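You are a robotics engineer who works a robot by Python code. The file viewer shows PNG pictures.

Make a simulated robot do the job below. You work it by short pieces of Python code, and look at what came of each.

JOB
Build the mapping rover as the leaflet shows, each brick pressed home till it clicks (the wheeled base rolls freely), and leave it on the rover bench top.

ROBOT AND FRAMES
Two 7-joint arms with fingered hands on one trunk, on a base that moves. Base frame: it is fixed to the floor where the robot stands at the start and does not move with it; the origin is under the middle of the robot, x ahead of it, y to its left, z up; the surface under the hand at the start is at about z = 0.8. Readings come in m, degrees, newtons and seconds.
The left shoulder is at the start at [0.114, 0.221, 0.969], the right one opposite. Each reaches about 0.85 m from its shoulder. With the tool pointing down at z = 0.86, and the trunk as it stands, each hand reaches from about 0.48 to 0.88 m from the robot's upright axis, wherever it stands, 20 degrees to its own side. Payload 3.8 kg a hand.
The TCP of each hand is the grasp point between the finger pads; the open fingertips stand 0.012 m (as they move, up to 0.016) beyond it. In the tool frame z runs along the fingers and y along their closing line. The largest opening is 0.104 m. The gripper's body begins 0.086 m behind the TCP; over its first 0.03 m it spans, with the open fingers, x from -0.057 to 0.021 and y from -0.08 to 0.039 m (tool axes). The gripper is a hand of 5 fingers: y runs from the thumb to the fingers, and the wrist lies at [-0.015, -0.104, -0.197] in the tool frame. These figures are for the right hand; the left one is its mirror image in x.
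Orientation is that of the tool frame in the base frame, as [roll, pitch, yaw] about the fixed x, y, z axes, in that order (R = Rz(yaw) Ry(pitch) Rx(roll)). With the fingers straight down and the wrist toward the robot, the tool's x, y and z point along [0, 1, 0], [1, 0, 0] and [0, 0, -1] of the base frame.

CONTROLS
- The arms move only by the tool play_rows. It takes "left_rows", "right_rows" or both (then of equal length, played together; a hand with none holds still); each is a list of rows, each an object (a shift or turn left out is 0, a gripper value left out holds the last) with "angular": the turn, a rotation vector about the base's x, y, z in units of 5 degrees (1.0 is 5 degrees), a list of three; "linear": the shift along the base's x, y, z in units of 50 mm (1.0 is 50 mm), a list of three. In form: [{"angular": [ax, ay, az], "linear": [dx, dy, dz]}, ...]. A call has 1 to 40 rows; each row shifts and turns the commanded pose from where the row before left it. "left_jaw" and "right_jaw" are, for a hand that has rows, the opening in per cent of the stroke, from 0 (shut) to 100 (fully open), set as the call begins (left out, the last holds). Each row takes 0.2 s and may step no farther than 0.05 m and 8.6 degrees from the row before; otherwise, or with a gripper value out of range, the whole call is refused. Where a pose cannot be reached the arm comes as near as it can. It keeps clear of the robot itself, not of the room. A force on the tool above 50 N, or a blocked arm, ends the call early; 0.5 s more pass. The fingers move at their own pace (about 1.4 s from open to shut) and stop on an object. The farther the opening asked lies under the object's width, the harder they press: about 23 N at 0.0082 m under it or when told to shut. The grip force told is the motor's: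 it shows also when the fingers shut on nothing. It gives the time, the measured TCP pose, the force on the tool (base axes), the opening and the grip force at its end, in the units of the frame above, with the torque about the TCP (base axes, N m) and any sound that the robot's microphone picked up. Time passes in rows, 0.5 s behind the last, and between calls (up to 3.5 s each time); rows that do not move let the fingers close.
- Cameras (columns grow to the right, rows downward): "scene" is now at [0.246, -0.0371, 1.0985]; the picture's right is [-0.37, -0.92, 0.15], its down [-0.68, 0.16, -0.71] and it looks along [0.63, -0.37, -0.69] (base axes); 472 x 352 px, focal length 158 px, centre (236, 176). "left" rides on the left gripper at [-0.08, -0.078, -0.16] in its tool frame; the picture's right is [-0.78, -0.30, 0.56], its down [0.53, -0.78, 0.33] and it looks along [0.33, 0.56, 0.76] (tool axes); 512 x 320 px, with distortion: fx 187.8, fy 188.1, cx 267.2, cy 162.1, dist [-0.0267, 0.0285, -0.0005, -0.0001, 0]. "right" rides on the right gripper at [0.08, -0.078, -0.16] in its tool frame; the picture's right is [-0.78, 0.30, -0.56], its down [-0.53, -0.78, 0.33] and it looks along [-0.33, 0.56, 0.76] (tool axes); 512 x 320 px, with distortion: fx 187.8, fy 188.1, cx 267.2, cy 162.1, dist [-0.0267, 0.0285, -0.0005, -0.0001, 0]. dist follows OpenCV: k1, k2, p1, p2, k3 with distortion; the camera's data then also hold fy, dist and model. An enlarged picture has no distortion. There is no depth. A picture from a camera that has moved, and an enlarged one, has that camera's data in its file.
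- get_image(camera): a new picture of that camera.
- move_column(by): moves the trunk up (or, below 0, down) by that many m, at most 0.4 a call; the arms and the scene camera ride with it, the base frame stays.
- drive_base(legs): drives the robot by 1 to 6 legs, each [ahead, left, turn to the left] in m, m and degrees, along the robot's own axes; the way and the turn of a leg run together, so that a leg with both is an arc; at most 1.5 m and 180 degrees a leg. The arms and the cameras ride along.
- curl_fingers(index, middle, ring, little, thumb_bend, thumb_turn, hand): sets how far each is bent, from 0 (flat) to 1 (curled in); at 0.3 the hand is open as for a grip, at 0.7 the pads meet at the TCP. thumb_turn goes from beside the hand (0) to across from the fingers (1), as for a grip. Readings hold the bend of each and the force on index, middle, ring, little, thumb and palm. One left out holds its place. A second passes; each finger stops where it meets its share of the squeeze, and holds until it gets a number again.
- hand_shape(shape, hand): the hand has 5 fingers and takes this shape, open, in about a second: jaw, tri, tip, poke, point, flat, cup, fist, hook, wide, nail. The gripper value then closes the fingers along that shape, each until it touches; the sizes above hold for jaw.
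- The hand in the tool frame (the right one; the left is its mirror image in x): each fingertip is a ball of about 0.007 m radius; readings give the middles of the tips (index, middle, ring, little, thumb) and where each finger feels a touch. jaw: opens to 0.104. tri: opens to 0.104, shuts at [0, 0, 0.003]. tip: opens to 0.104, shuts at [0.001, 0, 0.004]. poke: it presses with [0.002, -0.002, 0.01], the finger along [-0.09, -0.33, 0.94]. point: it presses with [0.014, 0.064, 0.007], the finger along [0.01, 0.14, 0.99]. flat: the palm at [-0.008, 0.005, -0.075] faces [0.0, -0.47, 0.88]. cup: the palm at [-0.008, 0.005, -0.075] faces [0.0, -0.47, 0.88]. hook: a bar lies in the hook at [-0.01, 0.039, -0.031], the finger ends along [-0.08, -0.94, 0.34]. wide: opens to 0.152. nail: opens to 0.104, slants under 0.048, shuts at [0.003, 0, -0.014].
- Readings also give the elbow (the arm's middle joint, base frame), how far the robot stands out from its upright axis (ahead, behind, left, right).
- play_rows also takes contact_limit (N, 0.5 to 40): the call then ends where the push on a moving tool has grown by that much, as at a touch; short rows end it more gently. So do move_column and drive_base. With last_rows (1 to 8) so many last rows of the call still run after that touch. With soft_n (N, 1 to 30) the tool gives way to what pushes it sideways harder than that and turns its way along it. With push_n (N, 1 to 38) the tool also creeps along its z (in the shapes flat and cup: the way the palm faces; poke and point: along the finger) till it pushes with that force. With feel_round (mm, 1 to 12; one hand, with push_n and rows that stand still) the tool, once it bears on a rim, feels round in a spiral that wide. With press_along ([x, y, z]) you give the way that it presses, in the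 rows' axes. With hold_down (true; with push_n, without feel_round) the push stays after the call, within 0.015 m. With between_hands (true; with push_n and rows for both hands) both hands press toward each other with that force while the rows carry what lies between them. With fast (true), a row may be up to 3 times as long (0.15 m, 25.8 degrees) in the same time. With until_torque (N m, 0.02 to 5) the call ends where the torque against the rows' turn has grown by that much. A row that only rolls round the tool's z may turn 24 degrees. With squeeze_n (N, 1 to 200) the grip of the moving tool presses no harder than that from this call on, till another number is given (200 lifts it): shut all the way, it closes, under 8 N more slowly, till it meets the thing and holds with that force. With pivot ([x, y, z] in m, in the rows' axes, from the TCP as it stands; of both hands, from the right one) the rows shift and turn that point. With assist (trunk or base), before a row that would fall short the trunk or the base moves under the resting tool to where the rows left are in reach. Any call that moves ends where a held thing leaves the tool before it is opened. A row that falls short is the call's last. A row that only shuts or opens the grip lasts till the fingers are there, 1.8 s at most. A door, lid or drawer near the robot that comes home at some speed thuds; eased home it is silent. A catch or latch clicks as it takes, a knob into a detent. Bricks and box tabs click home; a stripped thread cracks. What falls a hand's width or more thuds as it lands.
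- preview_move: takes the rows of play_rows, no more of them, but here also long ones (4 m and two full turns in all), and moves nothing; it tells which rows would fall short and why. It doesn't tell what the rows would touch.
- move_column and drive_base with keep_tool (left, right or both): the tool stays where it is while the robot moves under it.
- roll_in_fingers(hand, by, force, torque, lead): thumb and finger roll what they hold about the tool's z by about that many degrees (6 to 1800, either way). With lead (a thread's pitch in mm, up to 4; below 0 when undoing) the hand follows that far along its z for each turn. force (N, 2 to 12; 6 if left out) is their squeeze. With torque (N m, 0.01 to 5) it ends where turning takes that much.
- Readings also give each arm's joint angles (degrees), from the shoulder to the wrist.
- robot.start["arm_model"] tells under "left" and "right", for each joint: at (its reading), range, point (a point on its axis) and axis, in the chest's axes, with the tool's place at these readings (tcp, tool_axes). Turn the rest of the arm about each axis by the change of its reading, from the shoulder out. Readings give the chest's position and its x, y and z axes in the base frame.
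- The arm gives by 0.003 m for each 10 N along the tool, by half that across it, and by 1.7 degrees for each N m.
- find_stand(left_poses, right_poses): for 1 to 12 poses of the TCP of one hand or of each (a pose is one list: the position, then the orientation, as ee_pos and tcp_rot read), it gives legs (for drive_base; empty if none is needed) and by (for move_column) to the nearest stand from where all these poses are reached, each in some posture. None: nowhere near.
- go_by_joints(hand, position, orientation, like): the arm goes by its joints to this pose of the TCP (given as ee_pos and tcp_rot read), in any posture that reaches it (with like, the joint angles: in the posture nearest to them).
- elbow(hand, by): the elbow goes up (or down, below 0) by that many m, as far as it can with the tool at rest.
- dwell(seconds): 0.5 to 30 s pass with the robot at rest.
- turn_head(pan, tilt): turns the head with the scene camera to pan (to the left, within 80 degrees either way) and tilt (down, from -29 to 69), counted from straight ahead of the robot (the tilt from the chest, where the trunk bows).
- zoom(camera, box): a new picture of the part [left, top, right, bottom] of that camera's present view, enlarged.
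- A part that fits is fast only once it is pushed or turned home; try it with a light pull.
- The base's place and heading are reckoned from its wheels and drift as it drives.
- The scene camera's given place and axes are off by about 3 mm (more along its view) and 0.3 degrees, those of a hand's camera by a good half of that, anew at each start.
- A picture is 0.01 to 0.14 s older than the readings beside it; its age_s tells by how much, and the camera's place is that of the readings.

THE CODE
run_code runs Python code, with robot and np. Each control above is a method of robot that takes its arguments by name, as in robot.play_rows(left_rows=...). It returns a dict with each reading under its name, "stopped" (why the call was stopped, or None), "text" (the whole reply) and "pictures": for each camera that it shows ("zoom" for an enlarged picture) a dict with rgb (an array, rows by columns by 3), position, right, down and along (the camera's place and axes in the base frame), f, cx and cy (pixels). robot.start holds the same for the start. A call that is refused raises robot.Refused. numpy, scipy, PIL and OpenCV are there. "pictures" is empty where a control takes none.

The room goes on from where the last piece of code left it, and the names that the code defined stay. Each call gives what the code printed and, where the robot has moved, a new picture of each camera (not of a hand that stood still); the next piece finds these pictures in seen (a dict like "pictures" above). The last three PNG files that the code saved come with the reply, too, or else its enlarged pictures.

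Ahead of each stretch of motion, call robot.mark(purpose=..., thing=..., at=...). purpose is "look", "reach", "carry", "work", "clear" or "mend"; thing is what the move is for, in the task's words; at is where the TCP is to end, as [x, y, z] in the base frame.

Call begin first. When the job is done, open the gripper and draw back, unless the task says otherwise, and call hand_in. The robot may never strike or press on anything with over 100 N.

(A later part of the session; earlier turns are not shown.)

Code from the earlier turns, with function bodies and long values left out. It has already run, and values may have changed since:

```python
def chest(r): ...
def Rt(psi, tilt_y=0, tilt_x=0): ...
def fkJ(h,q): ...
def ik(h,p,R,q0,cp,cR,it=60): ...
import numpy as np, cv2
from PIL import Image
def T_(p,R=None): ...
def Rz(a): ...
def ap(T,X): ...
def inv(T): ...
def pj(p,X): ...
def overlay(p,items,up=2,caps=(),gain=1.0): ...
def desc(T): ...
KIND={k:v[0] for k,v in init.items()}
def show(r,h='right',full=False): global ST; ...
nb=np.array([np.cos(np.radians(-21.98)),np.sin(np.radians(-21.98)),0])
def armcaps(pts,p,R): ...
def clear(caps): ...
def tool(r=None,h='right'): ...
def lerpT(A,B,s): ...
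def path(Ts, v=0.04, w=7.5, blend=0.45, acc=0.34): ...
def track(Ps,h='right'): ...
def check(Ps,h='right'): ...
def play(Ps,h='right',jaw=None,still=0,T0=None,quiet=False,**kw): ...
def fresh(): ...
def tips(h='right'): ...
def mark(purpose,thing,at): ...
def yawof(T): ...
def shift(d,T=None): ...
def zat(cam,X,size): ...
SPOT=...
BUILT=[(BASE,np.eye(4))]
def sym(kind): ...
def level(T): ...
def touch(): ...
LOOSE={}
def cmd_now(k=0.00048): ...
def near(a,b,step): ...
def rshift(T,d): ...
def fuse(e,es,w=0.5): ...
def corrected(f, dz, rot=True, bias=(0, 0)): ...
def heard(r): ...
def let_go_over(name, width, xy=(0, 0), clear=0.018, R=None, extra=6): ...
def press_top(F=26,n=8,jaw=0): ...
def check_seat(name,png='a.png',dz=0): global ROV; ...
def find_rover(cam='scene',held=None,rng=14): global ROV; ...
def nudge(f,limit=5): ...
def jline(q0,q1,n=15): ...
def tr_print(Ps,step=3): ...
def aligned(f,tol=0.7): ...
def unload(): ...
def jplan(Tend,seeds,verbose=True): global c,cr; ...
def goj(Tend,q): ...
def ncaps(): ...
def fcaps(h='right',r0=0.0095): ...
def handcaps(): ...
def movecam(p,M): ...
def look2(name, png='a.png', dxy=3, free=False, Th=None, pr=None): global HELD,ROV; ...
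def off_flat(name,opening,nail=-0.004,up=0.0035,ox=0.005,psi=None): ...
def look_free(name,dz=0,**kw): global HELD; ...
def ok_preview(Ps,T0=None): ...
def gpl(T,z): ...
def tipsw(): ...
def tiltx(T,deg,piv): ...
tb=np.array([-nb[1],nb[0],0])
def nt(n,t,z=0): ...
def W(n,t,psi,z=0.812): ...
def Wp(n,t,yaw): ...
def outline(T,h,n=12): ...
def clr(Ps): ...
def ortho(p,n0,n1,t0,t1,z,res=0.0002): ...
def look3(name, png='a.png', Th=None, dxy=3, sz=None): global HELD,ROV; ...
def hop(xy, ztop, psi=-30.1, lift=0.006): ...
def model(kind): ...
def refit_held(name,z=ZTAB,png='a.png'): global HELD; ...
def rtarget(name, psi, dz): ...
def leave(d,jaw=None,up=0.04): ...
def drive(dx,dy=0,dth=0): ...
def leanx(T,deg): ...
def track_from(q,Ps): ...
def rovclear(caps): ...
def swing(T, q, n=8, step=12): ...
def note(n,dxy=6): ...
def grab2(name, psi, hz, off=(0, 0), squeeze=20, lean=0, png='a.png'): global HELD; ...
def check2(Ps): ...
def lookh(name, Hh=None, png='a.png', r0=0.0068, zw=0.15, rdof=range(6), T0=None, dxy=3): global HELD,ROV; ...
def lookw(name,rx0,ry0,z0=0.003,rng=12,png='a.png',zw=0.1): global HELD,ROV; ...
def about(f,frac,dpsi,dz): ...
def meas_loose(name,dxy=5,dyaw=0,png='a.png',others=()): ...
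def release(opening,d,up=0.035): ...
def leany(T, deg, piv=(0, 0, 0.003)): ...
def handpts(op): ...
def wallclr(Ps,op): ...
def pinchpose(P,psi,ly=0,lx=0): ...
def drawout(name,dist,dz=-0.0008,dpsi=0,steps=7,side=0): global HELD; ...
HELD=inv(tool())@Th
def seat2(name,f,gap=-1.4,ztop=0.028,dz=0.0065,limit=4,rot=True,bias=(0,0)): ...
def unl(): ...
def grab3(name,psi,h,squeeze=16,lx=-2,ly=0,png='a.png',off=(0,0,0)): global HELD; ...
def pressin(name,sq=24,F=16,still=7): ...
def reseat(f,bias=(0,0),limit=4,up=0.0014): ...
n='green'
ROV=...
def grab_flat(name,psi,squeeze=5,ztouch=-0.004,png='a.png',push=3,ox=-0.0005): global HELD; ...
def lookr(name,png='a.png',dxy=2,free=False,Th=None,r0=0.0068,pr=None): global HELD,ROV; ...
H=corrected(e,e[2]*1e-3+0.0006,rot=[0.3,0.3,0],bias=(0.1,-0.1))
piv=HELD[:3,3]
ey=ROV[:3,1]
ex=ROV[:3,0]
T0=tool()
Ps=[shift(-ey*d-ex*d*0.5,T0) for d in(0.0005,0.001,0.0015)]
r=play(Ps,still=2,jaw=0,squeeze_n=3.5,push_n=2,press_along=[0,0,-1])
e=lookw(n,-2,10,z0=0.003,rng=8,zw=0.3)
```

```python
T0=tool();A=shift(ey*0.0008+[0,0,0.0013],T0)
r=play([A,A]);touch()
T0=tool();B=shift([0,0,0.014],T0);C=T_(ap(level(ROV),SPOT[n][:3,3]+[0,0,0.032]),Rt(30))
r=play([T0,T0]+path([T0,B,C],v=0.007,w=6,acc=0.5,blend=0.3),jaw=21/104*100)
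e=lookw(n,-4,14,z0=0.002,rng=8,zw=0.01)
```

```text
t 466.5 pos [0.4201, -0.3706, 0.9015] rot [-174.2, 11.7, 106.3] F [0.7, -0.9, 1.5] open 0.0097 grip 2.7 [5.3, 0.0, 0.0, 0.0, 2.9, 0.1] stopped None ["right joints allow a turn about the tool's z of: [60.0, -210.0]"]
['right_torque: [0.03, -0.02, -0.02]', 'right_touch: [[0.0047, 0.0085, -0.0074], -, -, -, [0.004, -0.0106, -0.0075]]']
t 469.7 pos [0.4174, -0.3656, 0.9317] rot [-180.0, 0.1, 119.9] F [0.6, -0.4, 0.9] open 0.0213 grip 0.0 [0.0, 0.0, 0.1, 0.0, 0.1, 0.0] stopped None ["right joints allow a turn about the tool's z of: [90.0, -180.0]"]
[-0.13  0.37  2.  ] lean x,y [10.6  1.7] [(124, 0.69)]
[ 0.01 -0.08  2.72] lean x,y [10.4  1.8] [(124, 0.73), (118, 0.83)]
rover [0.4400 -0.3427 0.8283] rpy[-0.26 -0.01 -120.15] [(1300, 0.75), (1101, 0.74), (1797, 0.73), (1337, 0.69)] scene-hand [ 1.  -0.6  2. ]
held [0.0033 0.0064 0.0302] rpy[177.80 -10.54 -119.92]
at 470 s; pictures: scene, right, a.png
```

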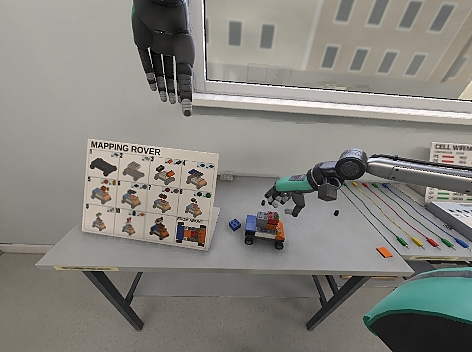

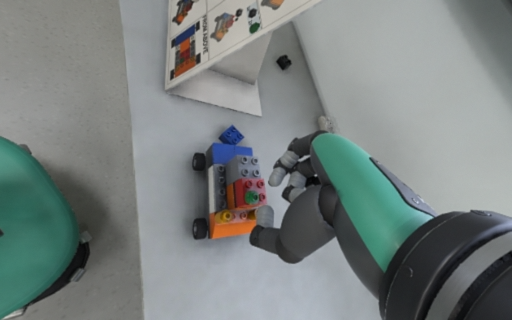

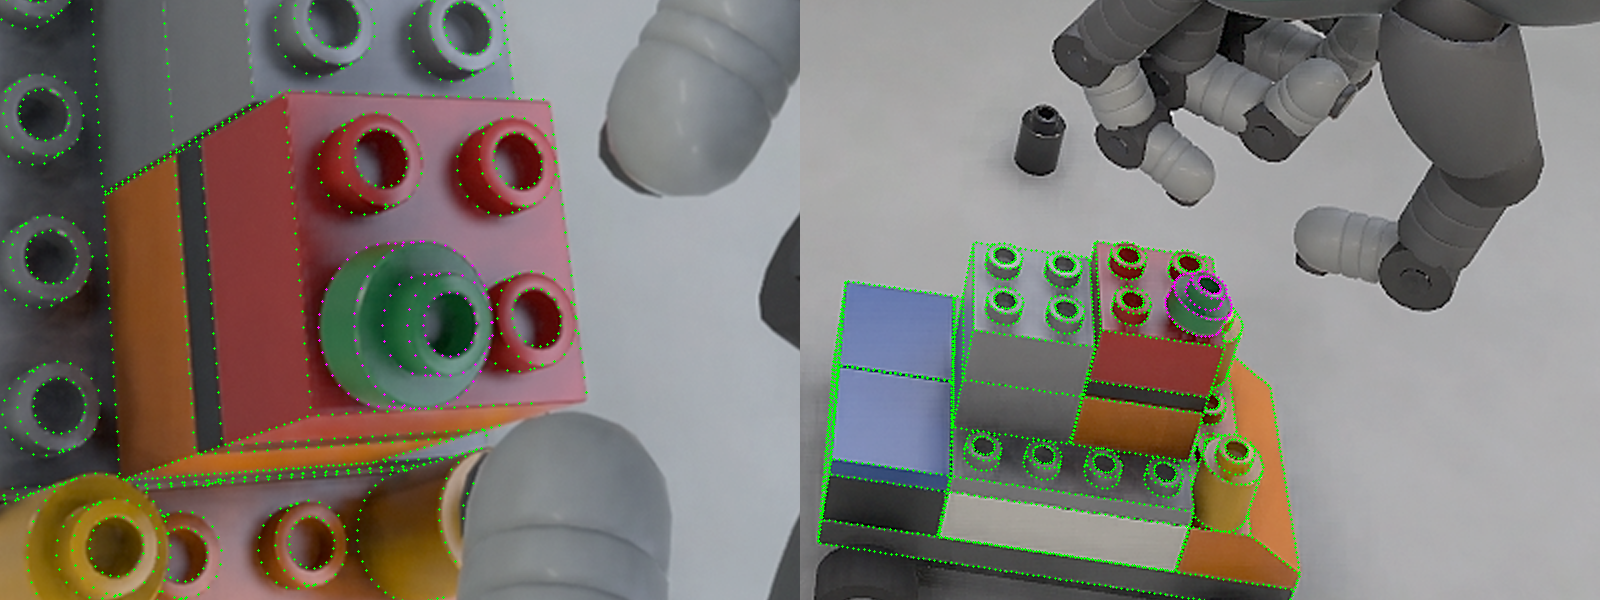

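```python
r=robot.hand_shape(shape='tip',hand='right') if tool()[2,3]>0.93 else None;show(r)
Te=T_(ap(level(ROV),SPOT[n][:3,3]+[0.0008,0.0002,0.0134+0.020])-Rt(58)@[0.0008,-0.001,0],Rt(58));print(desc(Te))
Ps=path([tool(),Te],v=0.01,w=7,acc=0.5);check(Ps)
r=play(Ps,jaw=0,squeeze_n=8,still=2);print(tips()[[0,4]])
e=lookw(n,-2,10,z0=0.0027,rng=4,zw=0.05);print('stud top in tool',ap(HELD,[0,0,0.0107]))
```

```text
t 470.6 pos [0.4172, -0.3655, 0.9316] rot [-180.0, 0.1, 119.9] F [0.0, 0.0, -0.3] open 0.0943 grip 0.1 [0.0, 0.0, 0.1, 0.0, 0.0, 0.0] stopped None []
[0.4220 -0.3598 0.9321] rpy[180.00 0.00 148.00]
rows 6 leaflet 0.158 wall 0.329 elbow z>=1.14 joint margin 13 ik err 0.0000 end q [ 58.  97. -49. 120. 117. -57. -40.]
t 472.8 pos [0.4222, -0.3598, 0.9326] rot [180.0, 0.2, 147.9] F [0.8, -0.6, -0.1] open 0.0754 grip 0.1 [0.1, 0.1, 0.0, 0.0, 0.1, 0.0] stopped None ["right joints allow a turn about the tool's z of: [110.0, -160.0]"]
[[ 0.0002  0.054   0.0045]
 [ 0.001  -0.0327  0.003 ]]
[-0.01 -0.18  2.7 ] lean x,y [10.6  2.4] [(125, 0.64)]
[-0.02 -0.18  2.68] lean x,y [10.6  2.5] [(125, 0.64), (118, 0.86)]
rover [0.4404 -0.3428 0.8288] rpy[-0.24 -0.16 -120.20] [(1304, 0.75), (1398, 0.73), (1872, 0.71), (1491, 0.64)] scene-hand [ 0.4 -0.4  1.6]
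held [0.0008 0.0001 0.0306] rpy[176.95 -10.53 -91.54]
stud top in tool [ 0.0002 -0.0019  0.0201]
at 478 s; pictures: scene, right, a.png
```

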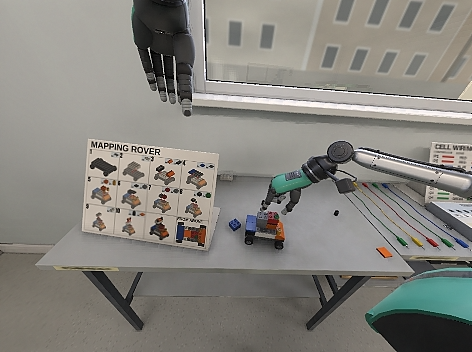

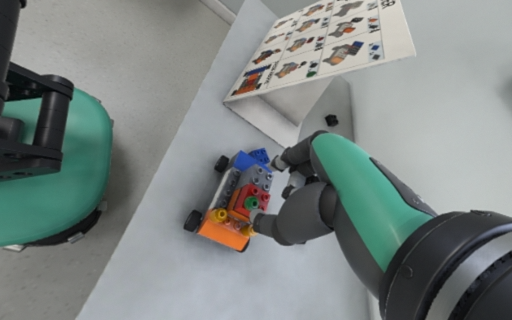

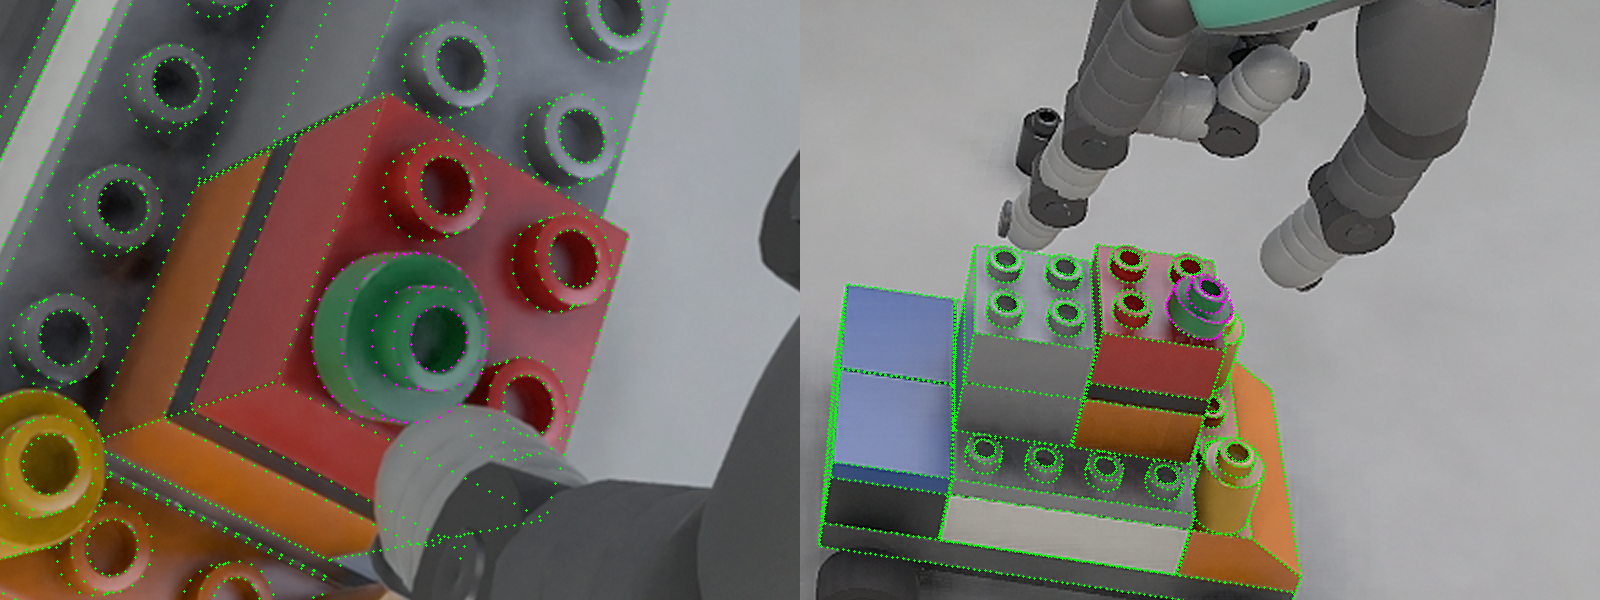

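```python
r=play([],still=6,jaw=0,squeeze_n=10,push_n=5);touch();print(heard(r),tips()[[0,4]])
e=lookw(n,0,4,z0=0.002,rng=8,zw=0.02)
```

```text
t 481.5 pos [0.4226, -0.3611, 0.9223] rot [180.0, 0.2, 147.9] F [-0.4, -0.4, 3.1] open 0.0164 grip 0.1 [0.0, 0.0, 0.0, 0.0, 2.7, 0.1] stopped None ["right joints allow a turn about the tool's z of: [110.0, -160.0]"]
['right_mean force: [0.1, -0.36, 0.6]', 'right_torque: [0.0, 0.04, 0.01]', 'right_touch: [-, -, -, -, [0.0002, -0.0036, 0.0088]]']
False [[-0.0002  0.024   0.0037]
 [-0.0002 -0.0046  0.0018]]
[-0.05 -0.31  2.  ] lean x,y [12.9  6.1] [(64, 0.66)]
[-0.15 -0.25  1.82] lean x,y [14.1  6.4] [(64, 0.66), (105, 0.74)]
rover [0.4415 -0.3420 0.8292] rpy[-0.32 -0.23 -120.22] [(1125, 0.71), (1426, 0.7), (1640, 0.68), (1316, 0.58)] scene-hand [0.5 0.6 1.4]
held [0.0013 0.0025 0.0207] rpy[172.91 -14.07 -91.24]
at 482 s; pictures: scene, right, a.png
```

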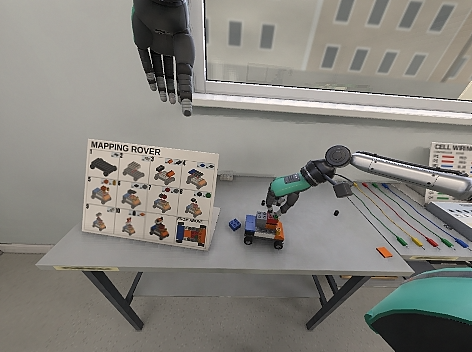

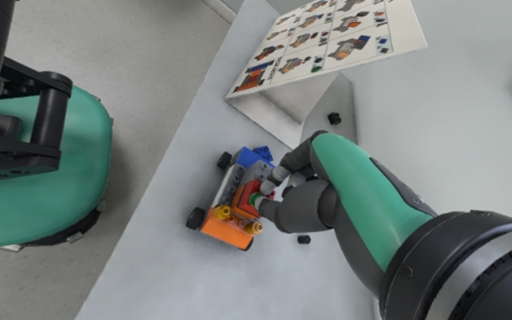

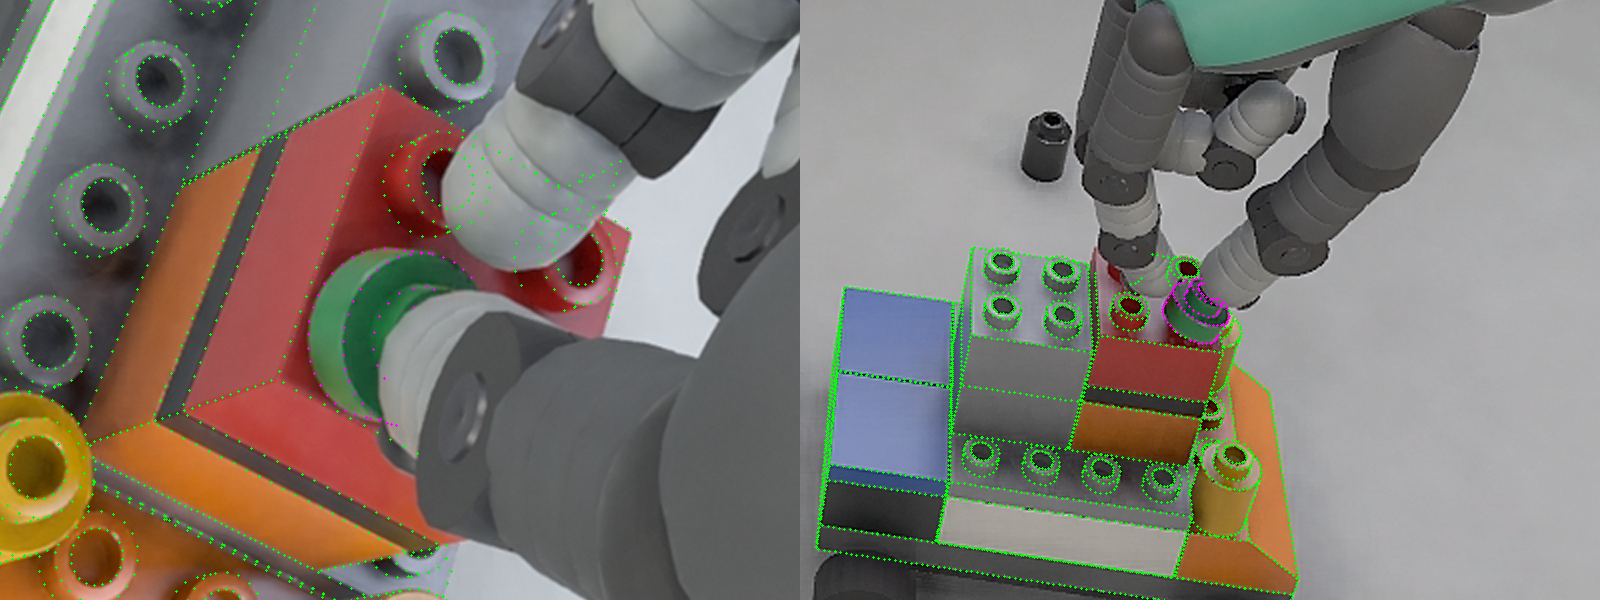

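```python
Tc=cmd_now();T0=tool()
r=play([shift([0,0,0.001],T0),shift([0,0,0.004],T0),shift([0,0,0.007],T0)],T0=Tc)
r=play([],still=2,jaw=0,squeeze_n=12);print(tips()[[0,4]])
e=lookw(n,-4,12,z0=0.002,rng=4,zw=0.03);print('stud top in tool',ap(HELD,[0,0,0.0107]))
```

```text
t 483.3 pos [0.4216, -0.3596, 0.931] rot [180.0, 0.2, 147.9] F [-0.5, 0.9, 0.1] open 0.0001 grip 9.6 [0.0, 0.1, 0.0, 0.1, 0.0, 0.0] stopped None ["right joints allow a turn about the tool's z of: [110.0, -160.0]"]
t 484.2 pos [0.4216, -0.3597, 0.9308] rot [180.0, 0.2, 147.9] F [-0.1, 0.3, 0.7] open 0.0001 grip 12.0 [0.0, 0.0, 0.0, 0.1, 0.0, 0.0] stopped None ["right joints allow a turn about the tool's z of: [110.0, -160.0]"]
[[ 0.003   0.0039  0.0042]
 [-0.0019 -0.0053  0.002 ]]
[-0.01 -0.15  2.  ] lean x,y [14.8  5.8] [(95, 0.53)]
[-0.19  0.05  1.57] lean x,y [15.1  5.6] [(93, 0.53), (101, 0.83)]
rover [0.4392 -0.3438 0.8305] rpy[-0.24 -0.29 -120.24] [(1012, 0.74), (1423, 0.73), (1506, 0.72), (1280, 0.62)] scene-hand [ 1.  -0.8 -0.2]
held [0.0006 -0.0009 0.0281] rpy[173.71 -15.03 -90.93]
stud top in tool [-0.0006 -0.0036  0.0179]
at 489 s; pictures: scene, right, a.png
```

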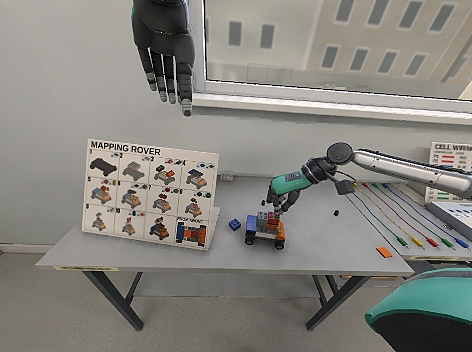

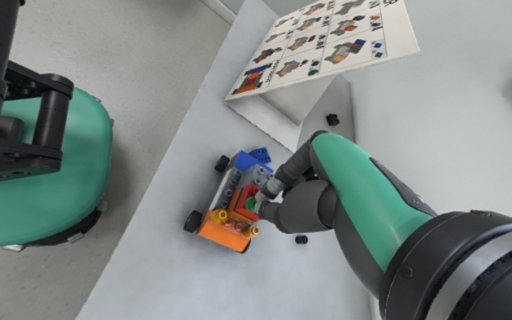

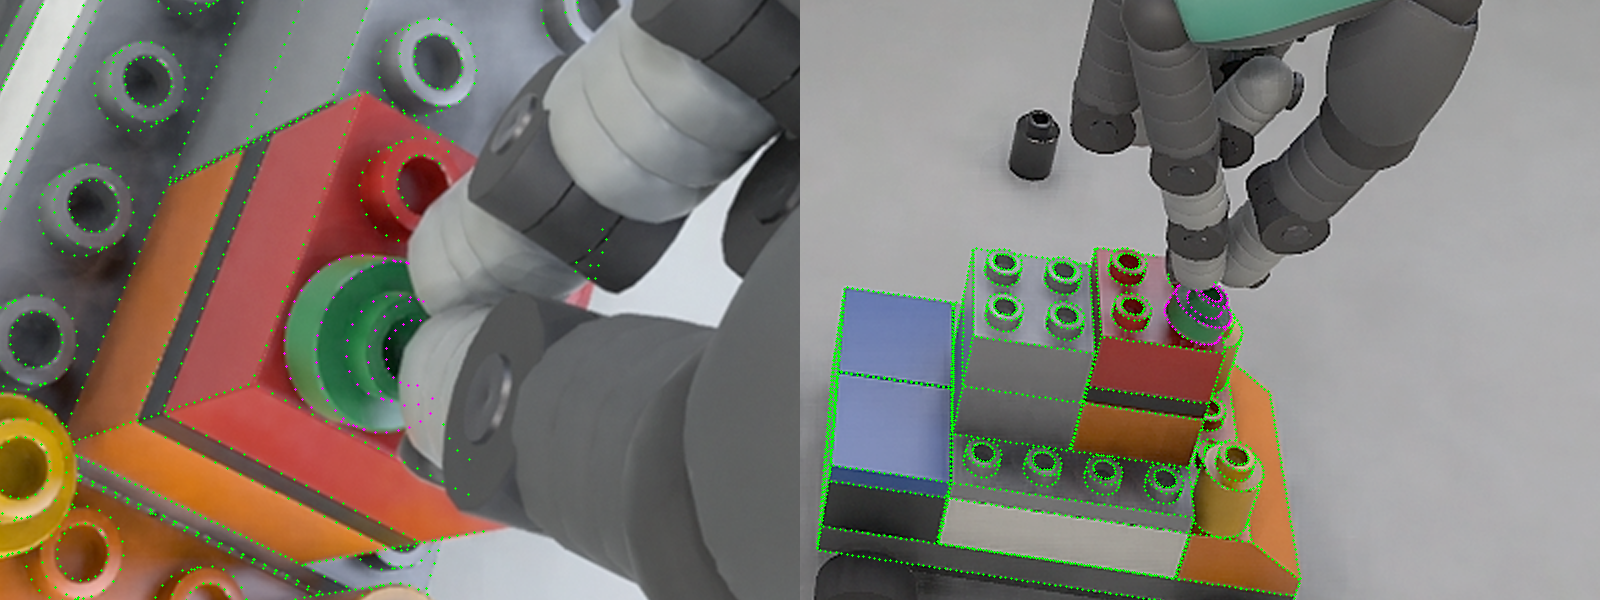

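```python
T0=tool();A=T0@T_([-0.0012,-0.0024,0.002])
r=play([lerpT(T0,A,0.6),A,A]);print('off',np.round((inv(A)@tool())[:3,3]*1e3,1))
r=play([],still=8,push_n=12);touch();print(heard(r),tips()[[0,4]])
e=lookw(n,0,4,z0=0.0005,rng=8,zw=0.02)
```

```text
t 492.1 pos [0.4218, -0.3625, 0.9271] rot [180.0, 0.2, 147.9] F [-0.2, 0.5, -0.7] open 0.0001 grip 12.4 [0.0, 0.1, 0.0, 0.1, 0.0, 0.0] stopped None ["right joints allow a turn about the tool's z of: [110.0, -160.0]"]
off [-0.4  0.1  1.7]
t 494.3 pos [0.4217, -0.3624, 0.9218] rot [179.8, 0.3, 147.8] F [-0.3, -0.8, 10.8] open 0.0001 grip 5.4 [14.3, 0.0, 0.1, 0.0, 0.0, 0.0] stopped None ["right joints allow a turn about the tool's z of: [120.0, -160.0]", 'heard: click']
['right_mean force: [-0.17, 0.08, 9.06]', 'right_torque: [0.02, 0.0, -0.04]', 'right_touch: [[0.001, 0.0003, 0.0053], -, -, -, -]']
True [[ 0.0026  0.0017  0.0041]
 [-0.0038 -0.0056  0.0028]]
[ 0.4  -0.32  0.5 ] lean x,y [-1.1  2. ] [(62, 0.56)]
[ 0.19 -0.22  0.16] lean x,y [-0.4  2.5] [(63, 0.54), (74, 0.85)]
rover [0.4387 -0.3450 0.8298] rpy[-0.39 -0.26 -120.26] [(1039, 0.74), (1399, 0.72), (1544, 0.73), (1273, 0.64)] scene-hand [1.3 0.6 0.8]
held [0.0019 -0.0004 0.0213] rpy[176.75 0.88 -91.93]
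at 494 s; pictures: scene, right, a.png
```

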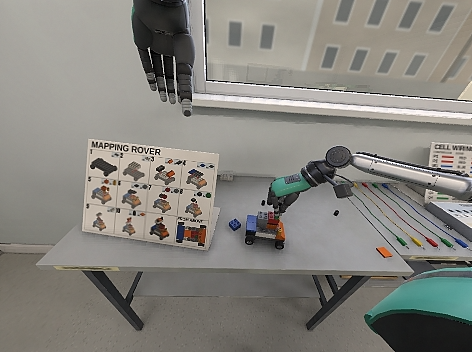

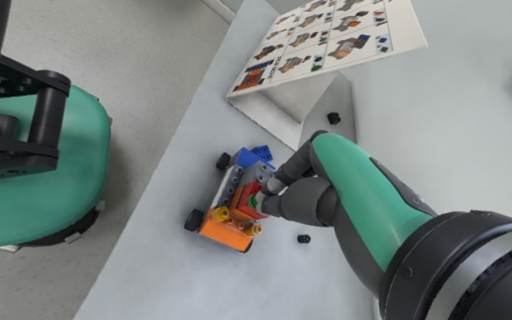

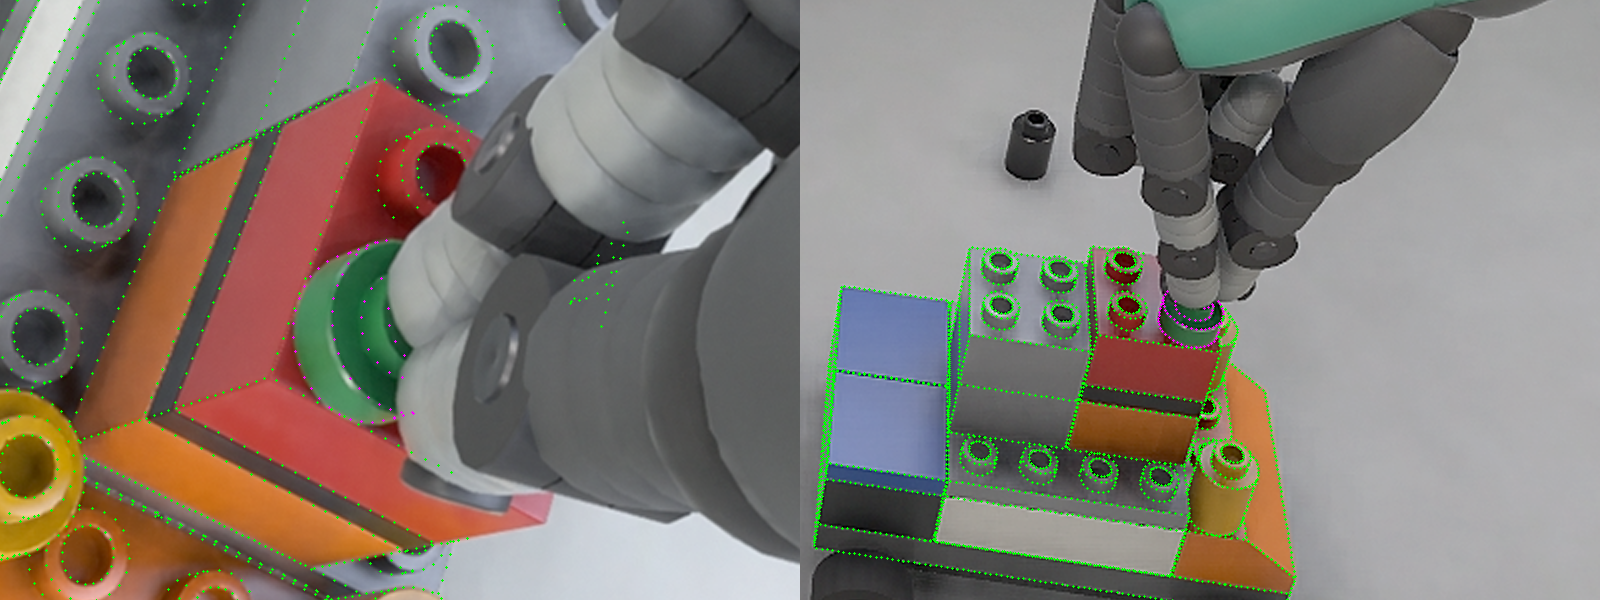

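```python
BUILT.append((KIND[n],SPOT[n]))
for t in(0.03,0.07,0.12,0.2):
    print('t',t)
    for z in(1.08,1.02,0.96,0.9,0.84,0.805): print(z,[int(round(1e3*clear([(nt(a,t,z),nt(a,t,z)+1e-5,0)]))) for a in np.arange(0.56,0.80,0.02)])
p=zat('right',np.array([0.58,-0.17,0.9]),0.42);im=overlay(p,[],2,(),1.3)
for X in[(0.449,-0.146,0.798),(0.58,-0.221,1.062)]:
    u,v=(pj(p,np.array(X))+.5)*2;cv2.circle(im,(int(u),int(v)),5,(255,0,0),1)
for a in np.arange(0.48,0.82,0.04):
    for t in np.arange(0,0.25,0.04):
        u,v=(pj(p,nt(a,t,0.798))+.5)*2;cv2.circle(im,(int(u),int(v)),2,(0,0,255) if abs(a-0.68)>.001 else (255,0,0),-1)
Image.fromarray(im).save('a.png');PL=p
```

```text
t 0.03
1.08 [64, 47, 29, 18, 25, 41, 59, 78, 98, 117, 136, 156]
1.02 [35, 18, 8, 18, 36, 53, 71, 87, 103, 119, 136, 154]
0.96 [10, 18, 31, 49, 62, 63, 70, 82, 96, 112, 129, 146]
0.9 [30, 44, 62, 69, 62, 61, 66, 76, 90, 105, 122, 139]
0.84 [57, 74, 85, 72, 63, 59, 62, 71, 83, 98, 115, 132]
0.805 [75, 91, 88, 75, 64, 59, 60, 68, 79, 94, 110, 128]
t 0.07
1.08 [69, 52, 34, 20, 21, 36, 54, 73, 92, 111, 131, 150]
1.02 [41, 22, 11, 13, 23, 32, 48, 66, 85, 104, 123, 142]
0.96 [13, 14, 26, 34, 22, 26, 41, 58, 77, 96, 115, 135]
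0.9 [25, 39, 56, 39, 24, 21, 33, 51, 70, 88, 108, 127]
0.84 [53, 69, 64, 45, 29, 19, 27, 43, 62, 81, 100, 119]
0.805 [70, 87, 68, 50, 33, 20, 23, 39, 57, 76, 96, 115]
t 0.12
1.08 [75, 58, 41, 25, 20, 30, 47, 65, 84, 104, 123, 143]
1.02 [45, 28, 13, 12, 8, 20, 38, 57, 77, 96, 116, 135]
0.96 [16, 6, 21, 30, 12, 14, 30, 50, 69, 89, 108, 128]
0.9 [16, 33, 50, 38, 19, 9, 23, 42, 61, 81, 100, 120]
0.84 [46, 62, 65, 46, 27, 11, 15, 34, 54, 73, 93, 112]
0.805 [63, 80, 69, 50, 32, 15, 12, 29, 49, 68, 88, 108]
t 0.2
1.08 [85, 68, 51, 34, 21, 22, 36, 54, 73, 92, 112, 131]
1.02 [55, 39, 21, 13, 16, 11, 26, 46, 65, 85, 104, 124]
0.96 [27, 8, 13, 27, 23, 9, 19, 38, 58, 77, 97, 116]
0.9 [6, 23, 40, 50, 31, 13, 12, 30, 50, 70, 89, 108]
0.84 [35, 52, 70, 57, 38, 20, 6, 22, 42, 62, 81, 101]
0.805 [53, 70, 81, 62, 43, 25, 8, 18, 37, 57, 77, 96]
at 494 s; pictures: a.png
```

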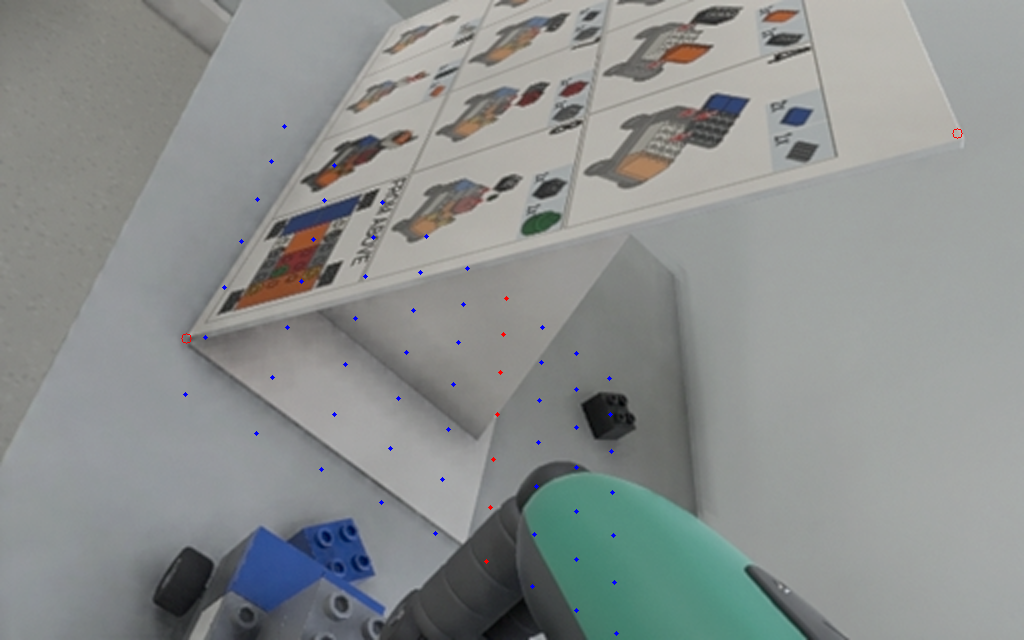

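```python
n='black22';P0=LOOSE[n][:3,3]+[0,0,0.015];psi=yawof(LOOSE[n]);c,cr=chest(ST)
def capclr(caps): return [round(clear([x]),3) for x in caps]
def best_posture(T,off,seed):
    q=np.array(seed,float);out=[]
    for i in range(7):
        q,err,mg,pts=ik('right',T[:3,3],T[:3,:3],q,c+off,cr,it=10);caps=armcaps(pts,T[:3,3],T[:3,:3])
        out.append((q.copy(),err,mg,pts[3],capclr(caps),rovclear(caps[:2])))
        N=np.linalg.svd(fkJ('right',q)[2])[2][-1];p2=ik('right',T[:3,3],T[:3,:3],q+N*2,c+off,cr,it=10)[3];q=q+N*12*np.sign(p2[3][2]-pts[3][2])
    return out
for off in([0.115,0,0],[0.135,-0.03,0]):
    for ly in(-20,-30,-38):
        T=pinchpose(P0,psi,ly,-1);o=best_posture(T,np.array(off),[70,28,-56,68,40,-59,29])
        print(off,ly)
        for x in o[::2]: print('   ',np.round(x[0]),'err %.3f mg %.0f'%x[1:3],x[3].round(2),[float(v) for v in x[4]],round(x[5],3))
```

```text
[0.115, 0, 0] -20
    [ 64.  25. -51.  70.  54. -55.  28.] err 0.000 mg 48 [ 0.42 -0.38  0.97] [0.156, 0.034, 0.057, 0.028] 0.002
    [ 73.  30. -68.  70.  64. -47.  33.] err 0.000 mg 53 [ 0.43 -0.4   1.01] [0.167, 0.035, 0.057, 0.028] 0.039
    [ 84.  32. -85.  70.  73. -40.  38.] err 0.000 mg 55 [ 0.44 -0.4   1.05] [0.17, 0.033, 0.057, 0.028] 0.072
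    [  94.   32. -102.   70.   84.  -32.   40.] err 0.000 mg 45 [ 0.44 -0.4   1.08] [0.165, 0.028, 0.057, 0.028] 0.098
[0.115, 0, 0] -30
    [ 62.  26. -47.  67.  65. -51.  22.] err 0.000 mg 49 [ 0.41 -0.38  0.96] [0.162, 0.057, 0.08, 0.048] -0.006
    [ 70.  31. -63.  67.  76. -43.  25.] err 0.000 mg 54 [ 0.42 -0.4   1.  ] [0.175, 0.059, 0.08, 0.048] 0.029
    [ 80.  34. -80.  67.  87. -36.  27.] err 0.000 mg 57 [ 0.43 -0.41  1.03] [0.179, 0.058, 0.08, 0.048] 0.058
    [ 89.  34. -97.  67.  99. -28.  26.] err 0.000 mg 50 [ 0.44 -0.41  1.07] [0.176, 0.055, 0.08, 0.048] 0.082
[0.115, 0, 0] -38
    [ 60.  25. -43.  64.  74. -49.  15.] err 0.000 mg 48 [ 0.4  -0.38  0.96] [0.164, 0.074, 0.094, 0.064] -0.012
    [ 67.  31. -60.  64.  87. -41.  17.] err 0.000 mg 54 [ 0.41 -0.4   0.99] [0.177, 0.077, 0.094, 0.064] 0.018
    [ 76.  34. -76.  64.  99. -34.  16.] err 0.000 mg 57 [ 0.42 -0.41  1.02] [0.182, 0.077, 0.094, 0.064] 0.044
    [ 85.  35. -92.  64. 114. -28.  13.] err 0.000 mg 50 [ 0.43 -0.41  1.05] [0.181, 0.074, 0.094, 0.064] 0.067
[0.135, -0.03, 0] -20
    [ 63.  25. -52.  76.  50. -56.  34.] err 0.000 mg 48 [ 0.43 -0.4   0.96] [0.171, 0.045, 0.057, 0.028] -0.004
    [ 72.  30. -68.  76.  58. -49.  41.] err 0.000 mg 53 [ 0.44 -0.42  1.  ] [0.182, 0.046, 0.057, 0.028] 0.037
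    [ 83.  32. -85.  76.  66. -41.  47.] err 0.000 mg 55 [ 0.46 -0.43  1.04] [0.183, 0.044, 0.057, 0.028] 0.079
    [  95.   31. -103.   76.   75.  -33.   52.] err 0.000 mg 44 [ 0.47 -0.43  1.09] [0.177, 0.038, 0.057, 0.028] 0.106
[0.135, -0.03, 0] -30
    [ 59.  26. -48.  74.  60. -51.  29.] err 0.000 mg 49 [ 0.42 -0.41  0.96] [0.181, 0.068, 0.08, 0.048] -0.009
    [ 69.  31. -64.  74.  69. -43.  34.] err 0.000 mg 54 [ 0.43 -0.43  0.99] [0.194, 0.07, 0.08, 0.048] 0.029
    [ 79.  34. -82.  74.  78. -35.  38.] err 0.000 mg 57 [ 0.45 -0.44  1.03] [0.196, 0.069, 0.08, 0.048] 0.065
    [ 90.  34. -99.  74.  88. -27.  40.] err 0.000 mg 48 [ 0.46 -0.44  1.07] [0.19, 0.065, 0.08, 0.048] 0.093
[0.135, -0.03, 0] -38
    [ 57.  26. -45.  71.  69. -48.  23.] err 0.000 mg 49 [ 0.42 -0.41  0.95] [0.185, 0.087, 0.094, 0.064] -0.017
    [ 66.  32. -61.  71.  79. -40.  27.] err 0.000 mg 55 [ 0.43 -0.43  0.98] [0.199, 0.089, 0.094, 0.064] 0.018
    [ 76.  35. -78.  71.  91. -32.  28.] err 0.000 mg 58 [ 0.44 -0.44  1.02] [0.202, 0.089, 0.094, 0.064] 0.052
    [ 85.  35. -94.  71. 103. -25.  26.] err 0.000 mg 53 [ 0.45 -0.45  1.05] [0.199, 0.086, 0.094, 0.064] 0.08
at 494 s; pictures: none, as the robot has not moved
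```

```python
mark('clear','green round plate',tool()[:3,3]+[0.015,-0.02,0.045])
r=leave([0.015,-0.02,0.045],up=0.03)
mark('reach','black 2x2 brick',P0)
r=drive(0.115)
fresh();T,vw,caps=find_rover(rng=4);ROV=level(T)
c,cr=chest(ST)
Tg=pinchpose(P0,psi,-30,-1);Te=shift([0,-0.008,0.034],Tg)
Tm=pinchpose([0.765,-0.365,0.925],3,-12,-3);V=pinchpose([0.805,-0.215,0.90],8,-27,-2)
Ps=path([Tm,V,Te],v=0.022,w=6,acc=0.3)
back=track_from([85,34,-88,67,93,-32,27],[Tg]+Ps[::-1]+[Tm]);qm=back[-1][0];print(qm,[float(x[2]) for x in back],wallclr(Ps+[Tm],0.044))
qs=jplan(Tm,[qm])
```

```text
t 496.0 pos [0.4366, -0.3834, 0.9664] rot [179.9, 0.0, 147.9] F [-0.1, -0.3, -0.9] open 0.0001 grip 12.0 [0.1, 0.1, 0.1, 0.0, 0.0, 0.0] stopped None ["right joints allow a turn about the tool's z of: [110.0, -150.0]"]
t 498.1 pos [0.5559, -0.3832, 0.9653] rot [179.9, 0.0, 147.9] F [-0.2, -0.1, -1.2] open 0.0001 grip 12.0 [0.0, 0.1, 0.0, 0.0, 0.0, 0.1] stopped None []
[0.1263, -0.0564, 0.2] [0.569, 0.383, 0.333, 0.578]
rover scene [0.4421 -0.3459 0.8305] rpy[-0.15 0.10 -120.20] [(2488, 0.79)] moved [-1.   3.4  0.8]
[ 99.  64. -89.  87.  85. -49.  25.] [0.048, 0.054, 0.057, 0.062, 0.071, 0.081, 0.091, 0.096, 0.1, 0.103, 0.104, 0.106, 0.108, 0.112, 0.115, 0.117] 0.01469775956198517
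[ 98.  64. -87.  87.  85. -49.  25.] err 0.0000 mg 57 elbow [ 0.3403 -0.5255  1.1117] min z 0.923 leaflet 0.107 dev 0.018 [[0.6, -0.39, 0.95], [0.66, -0.38, 0.93], [0.72, -0.37, 0.92]]
at 499 s; pictures: scene, right, left, 1409_zoom.png
```

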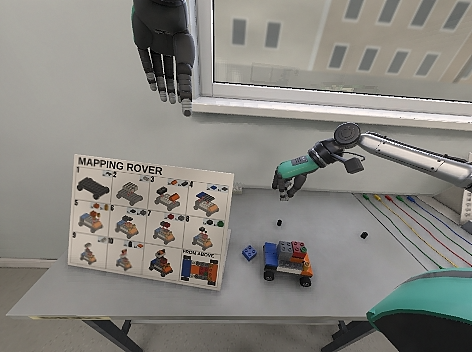

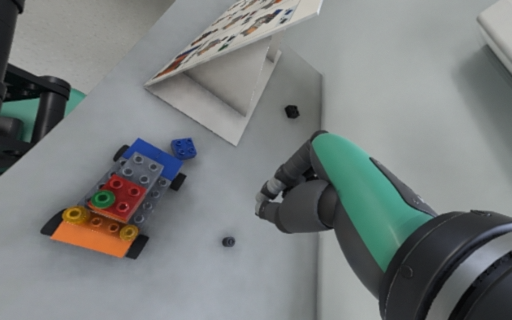

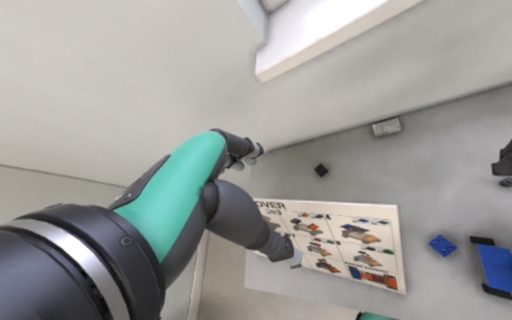

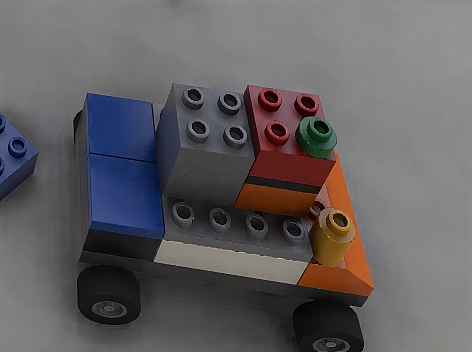

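```python
Tm=pinchpose([0.745,-0.365,0.925],3,-12,-3);V=pinchpose([0.792,-0.215,0.90],8,-27,-2)
Ps=path([Tm,V,Te],v=0.022,w=6,acc=0.3)
back=track_from([85,34,-88,67,93,-32,27],[Tg]+Ps[::-1]+[Tm]);qm=back[-1][0];print(min(x[2] for x in back),wallclr(Ps+[Tm],0.044))
qs=jplan(Tm,[qm]);r=goj(Tm,qs[0])
Ps=path([tool(),V,Te],v=0.022,w=6,acc=0.3);check2(Ps+[Tg])
tr=track(Ps+[Tg]);safe=min(clear(armcaps(t[3],T[:3,3],T[:3,:3])) for t,T in zip(tr,Ps+[Tg]))>0.03 and min(rovclear(armcaps(t[3],T[:3,3],T[:3,:3])[:2]) for t,T in zip(tr,Ps+[Tg]))>0.04
if safe and ok_preview(Ps+[Tg]):
    r=play(Ps,jaw=43/104*100);print(ST['right_joint angles'],ST['right_elbow'],tips()[[0,4]])
    T=meas_loose(n,dxy=7)
```

```text
0.048 0.03224093046287581
[ 98.  68. -88.  92.  83. -49.  27.] err 0.0000 mg 52 elbow [ 0.3234 -0.5351  1.1124] min z 0.924 leaflet 0.100 dev 0.017 [[0.59, -0.39, 0.95], [0.65, -0.38, 0.93], [0.7, -0.37, 0.92]]
t 502.5 pos [0.7478, -0.3676, 0.9297] rot [177.0, -11.9, 93.8] F [-0.2, -0.9, -0.3] open 0.0001 grip 11.7 [0.1, 0.0, 0.0, 0.0, 0.0, 0.1] stopped None []
[94.5, 67.8, -83.2, 91.7, 82.4, -50.4, 26.4] [0.3233, -0.5325, 1.103]
rows 15 leaflet 0.048 wall 0.036 elbow z>=1.04 joint margin 53 ik err 0.0000 end q [ 82.  35. -85.  69.  89. -34.  29.]
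arm over rover 0.063 elbow end [ 0.43 -0.42  1.04]
t 506.1 pos [0.7976, -0.134, 0.8478] rot [178.8, -30.0, 99.8] F [-1.1, -0.4, 0.2] open 0.0433 grip 0.1 [0.0, 0.1, 0.0, 0.1, 0.1, 0.0] stopped None ["right joints allow a turn about the tool's z of: [90.0, -60.0]"]
[84.6, 36.9, -83.7, 72.2, 87.7, -36.8, 31.4] [0.4316, -0.4242, 1.0529] [[ 0.0003  0.0282  0.0043]
 [ 0.0002 -0.0288  0.0032]]
free z [0.8011 -0.1241 0.7959] rpy[0.00 0.00 9.69] [(341, 0.72)]
fit [0.8008 -0.1243 0.7967] rpy[0.00 0.00 9.69] [(340, 0.63)] moved [ 1.8  1.  -1.3] in tool [-0.0177 0.0038 0.0488] rpy[150.00 -1.14 90.10]
at 506 s; pictures: scene, right, a.png
```

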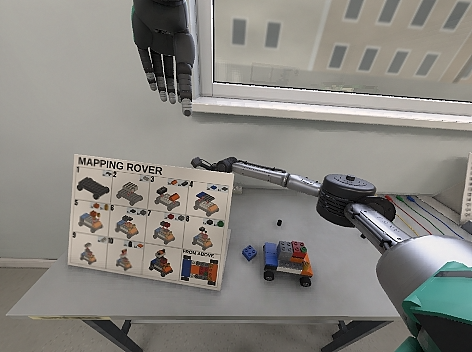

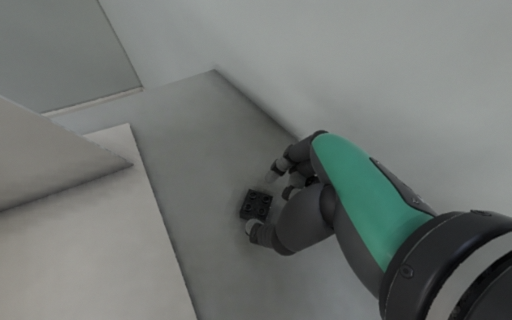

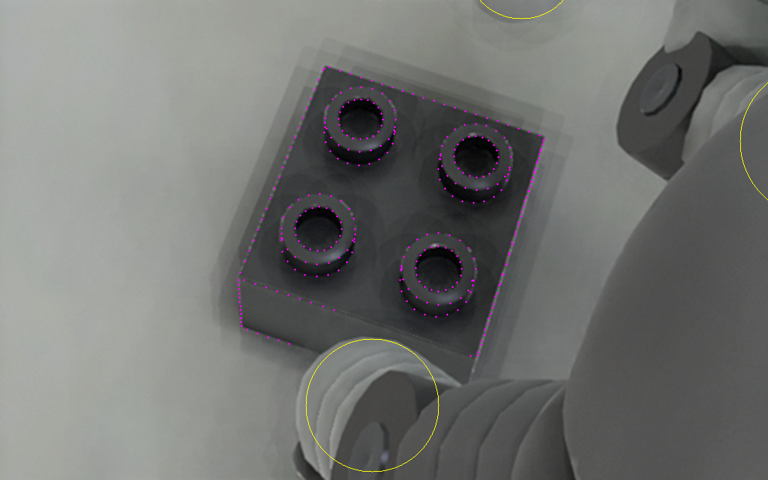

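```python
ok=grab3(n,yawof(LOOSE[n]),0.0148,squeeze=7,lx=-1,ly=-30)
def plan_draw(name,d,dz=-0.0008,dpsi=0,steps=9,ly=0,pw=1.15):
    T0=tool();pin=tips()[[0,4]].mean(0);P=ap(T0,pin);ps=near(yawof(T0)-90,yawof(LOOSE[name]),90) if False else yawof(LOOSE[name])+90*round((yawof(T0)-90-yawof(LOOSE[name]))/90)
    R1=pinchpose([0,0,0],ps+dpsi,ly,-1)[:3,:3];Ps=[]
    for u in np.linspace(0,1,steps+1)[1:]:
        s=0.5-0.5*np.cos(np.pi*u);R=lerpT(T0,T_([0,0,0],R1),s**pw)[:3,:3];Ps.append(T_(P+np.array(d)*s+[0,0,dz*min(1,3*u)]-R@pin,R))
    T=LOOSE[name].copy();T[:3,3]+=d;return Ps,T@T_([0,0,0],Rz(dpsi))
Ps,Tn=plan_draw(n,nb*0.02-tb*0.125,ly=6,steps=11,pw=1.25);check2(Ps);print(wallclr(Ps,0.03),ok_preview(Ps),desc(Ps[-1]))
```

```text
t 508.0 pos [0.8025, -0.1272, 0.814] rot [178.8, -30.0, 100.4] F [-0.8, -0.8, 0.2] open 0.0433 grip 0.0 [0.0, 0.0, 0.0, 0.0, 0.0, 0.0] stopped None ["right joints allow a turn about the tool's z of: [90.0, -50.0]"]
off by [-0.3  0.6  0.4]
t 509.9 pos [0.8025, -0.1274, 0.8141] rot [178.8, -30.0, 100.4] F [0.1, 0.3, 0.0] open 0.0278 grip 7.1 [6.1, 0.0, 0.0, 0.1, 6.1, 0.0] stopped None ["right joints allow a turn about the tool's z of: [90.0, -50.0]"]
['right_mean force: [-0.01, -0.05, -0.02]', 'right_torque: [0.02, -0.03, 0.01]', 'right_touch: [[-0.0006, 0.0161, 0.0034], -, -, -, [-0.0006, -0.016, 0.003]]']
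[[ 0.0001  0.0212  0.0045]
 [ 0.0003 -0.0211  0.0027]]
in tool [-0.0066 -0.0005 0.0162] rpy[149.82 -1.61 90.22] [(298, 0.64)]
rows 11 leaflet 0.015 wall 0.056 elbow z>=1.04 joint margin 50 ik err 0.0000 end q [ 92.  45. -97.  87.  53. -51.  46.]
arm over rover 0.061 elbow end [ 0.41 -0.46  1.08]
0.05079795945885436 True [0.7739 -0.2487 0.8139] rpy[178.99 6.00 99.58]
at 510 s; pictures: scene, right, a.png
```

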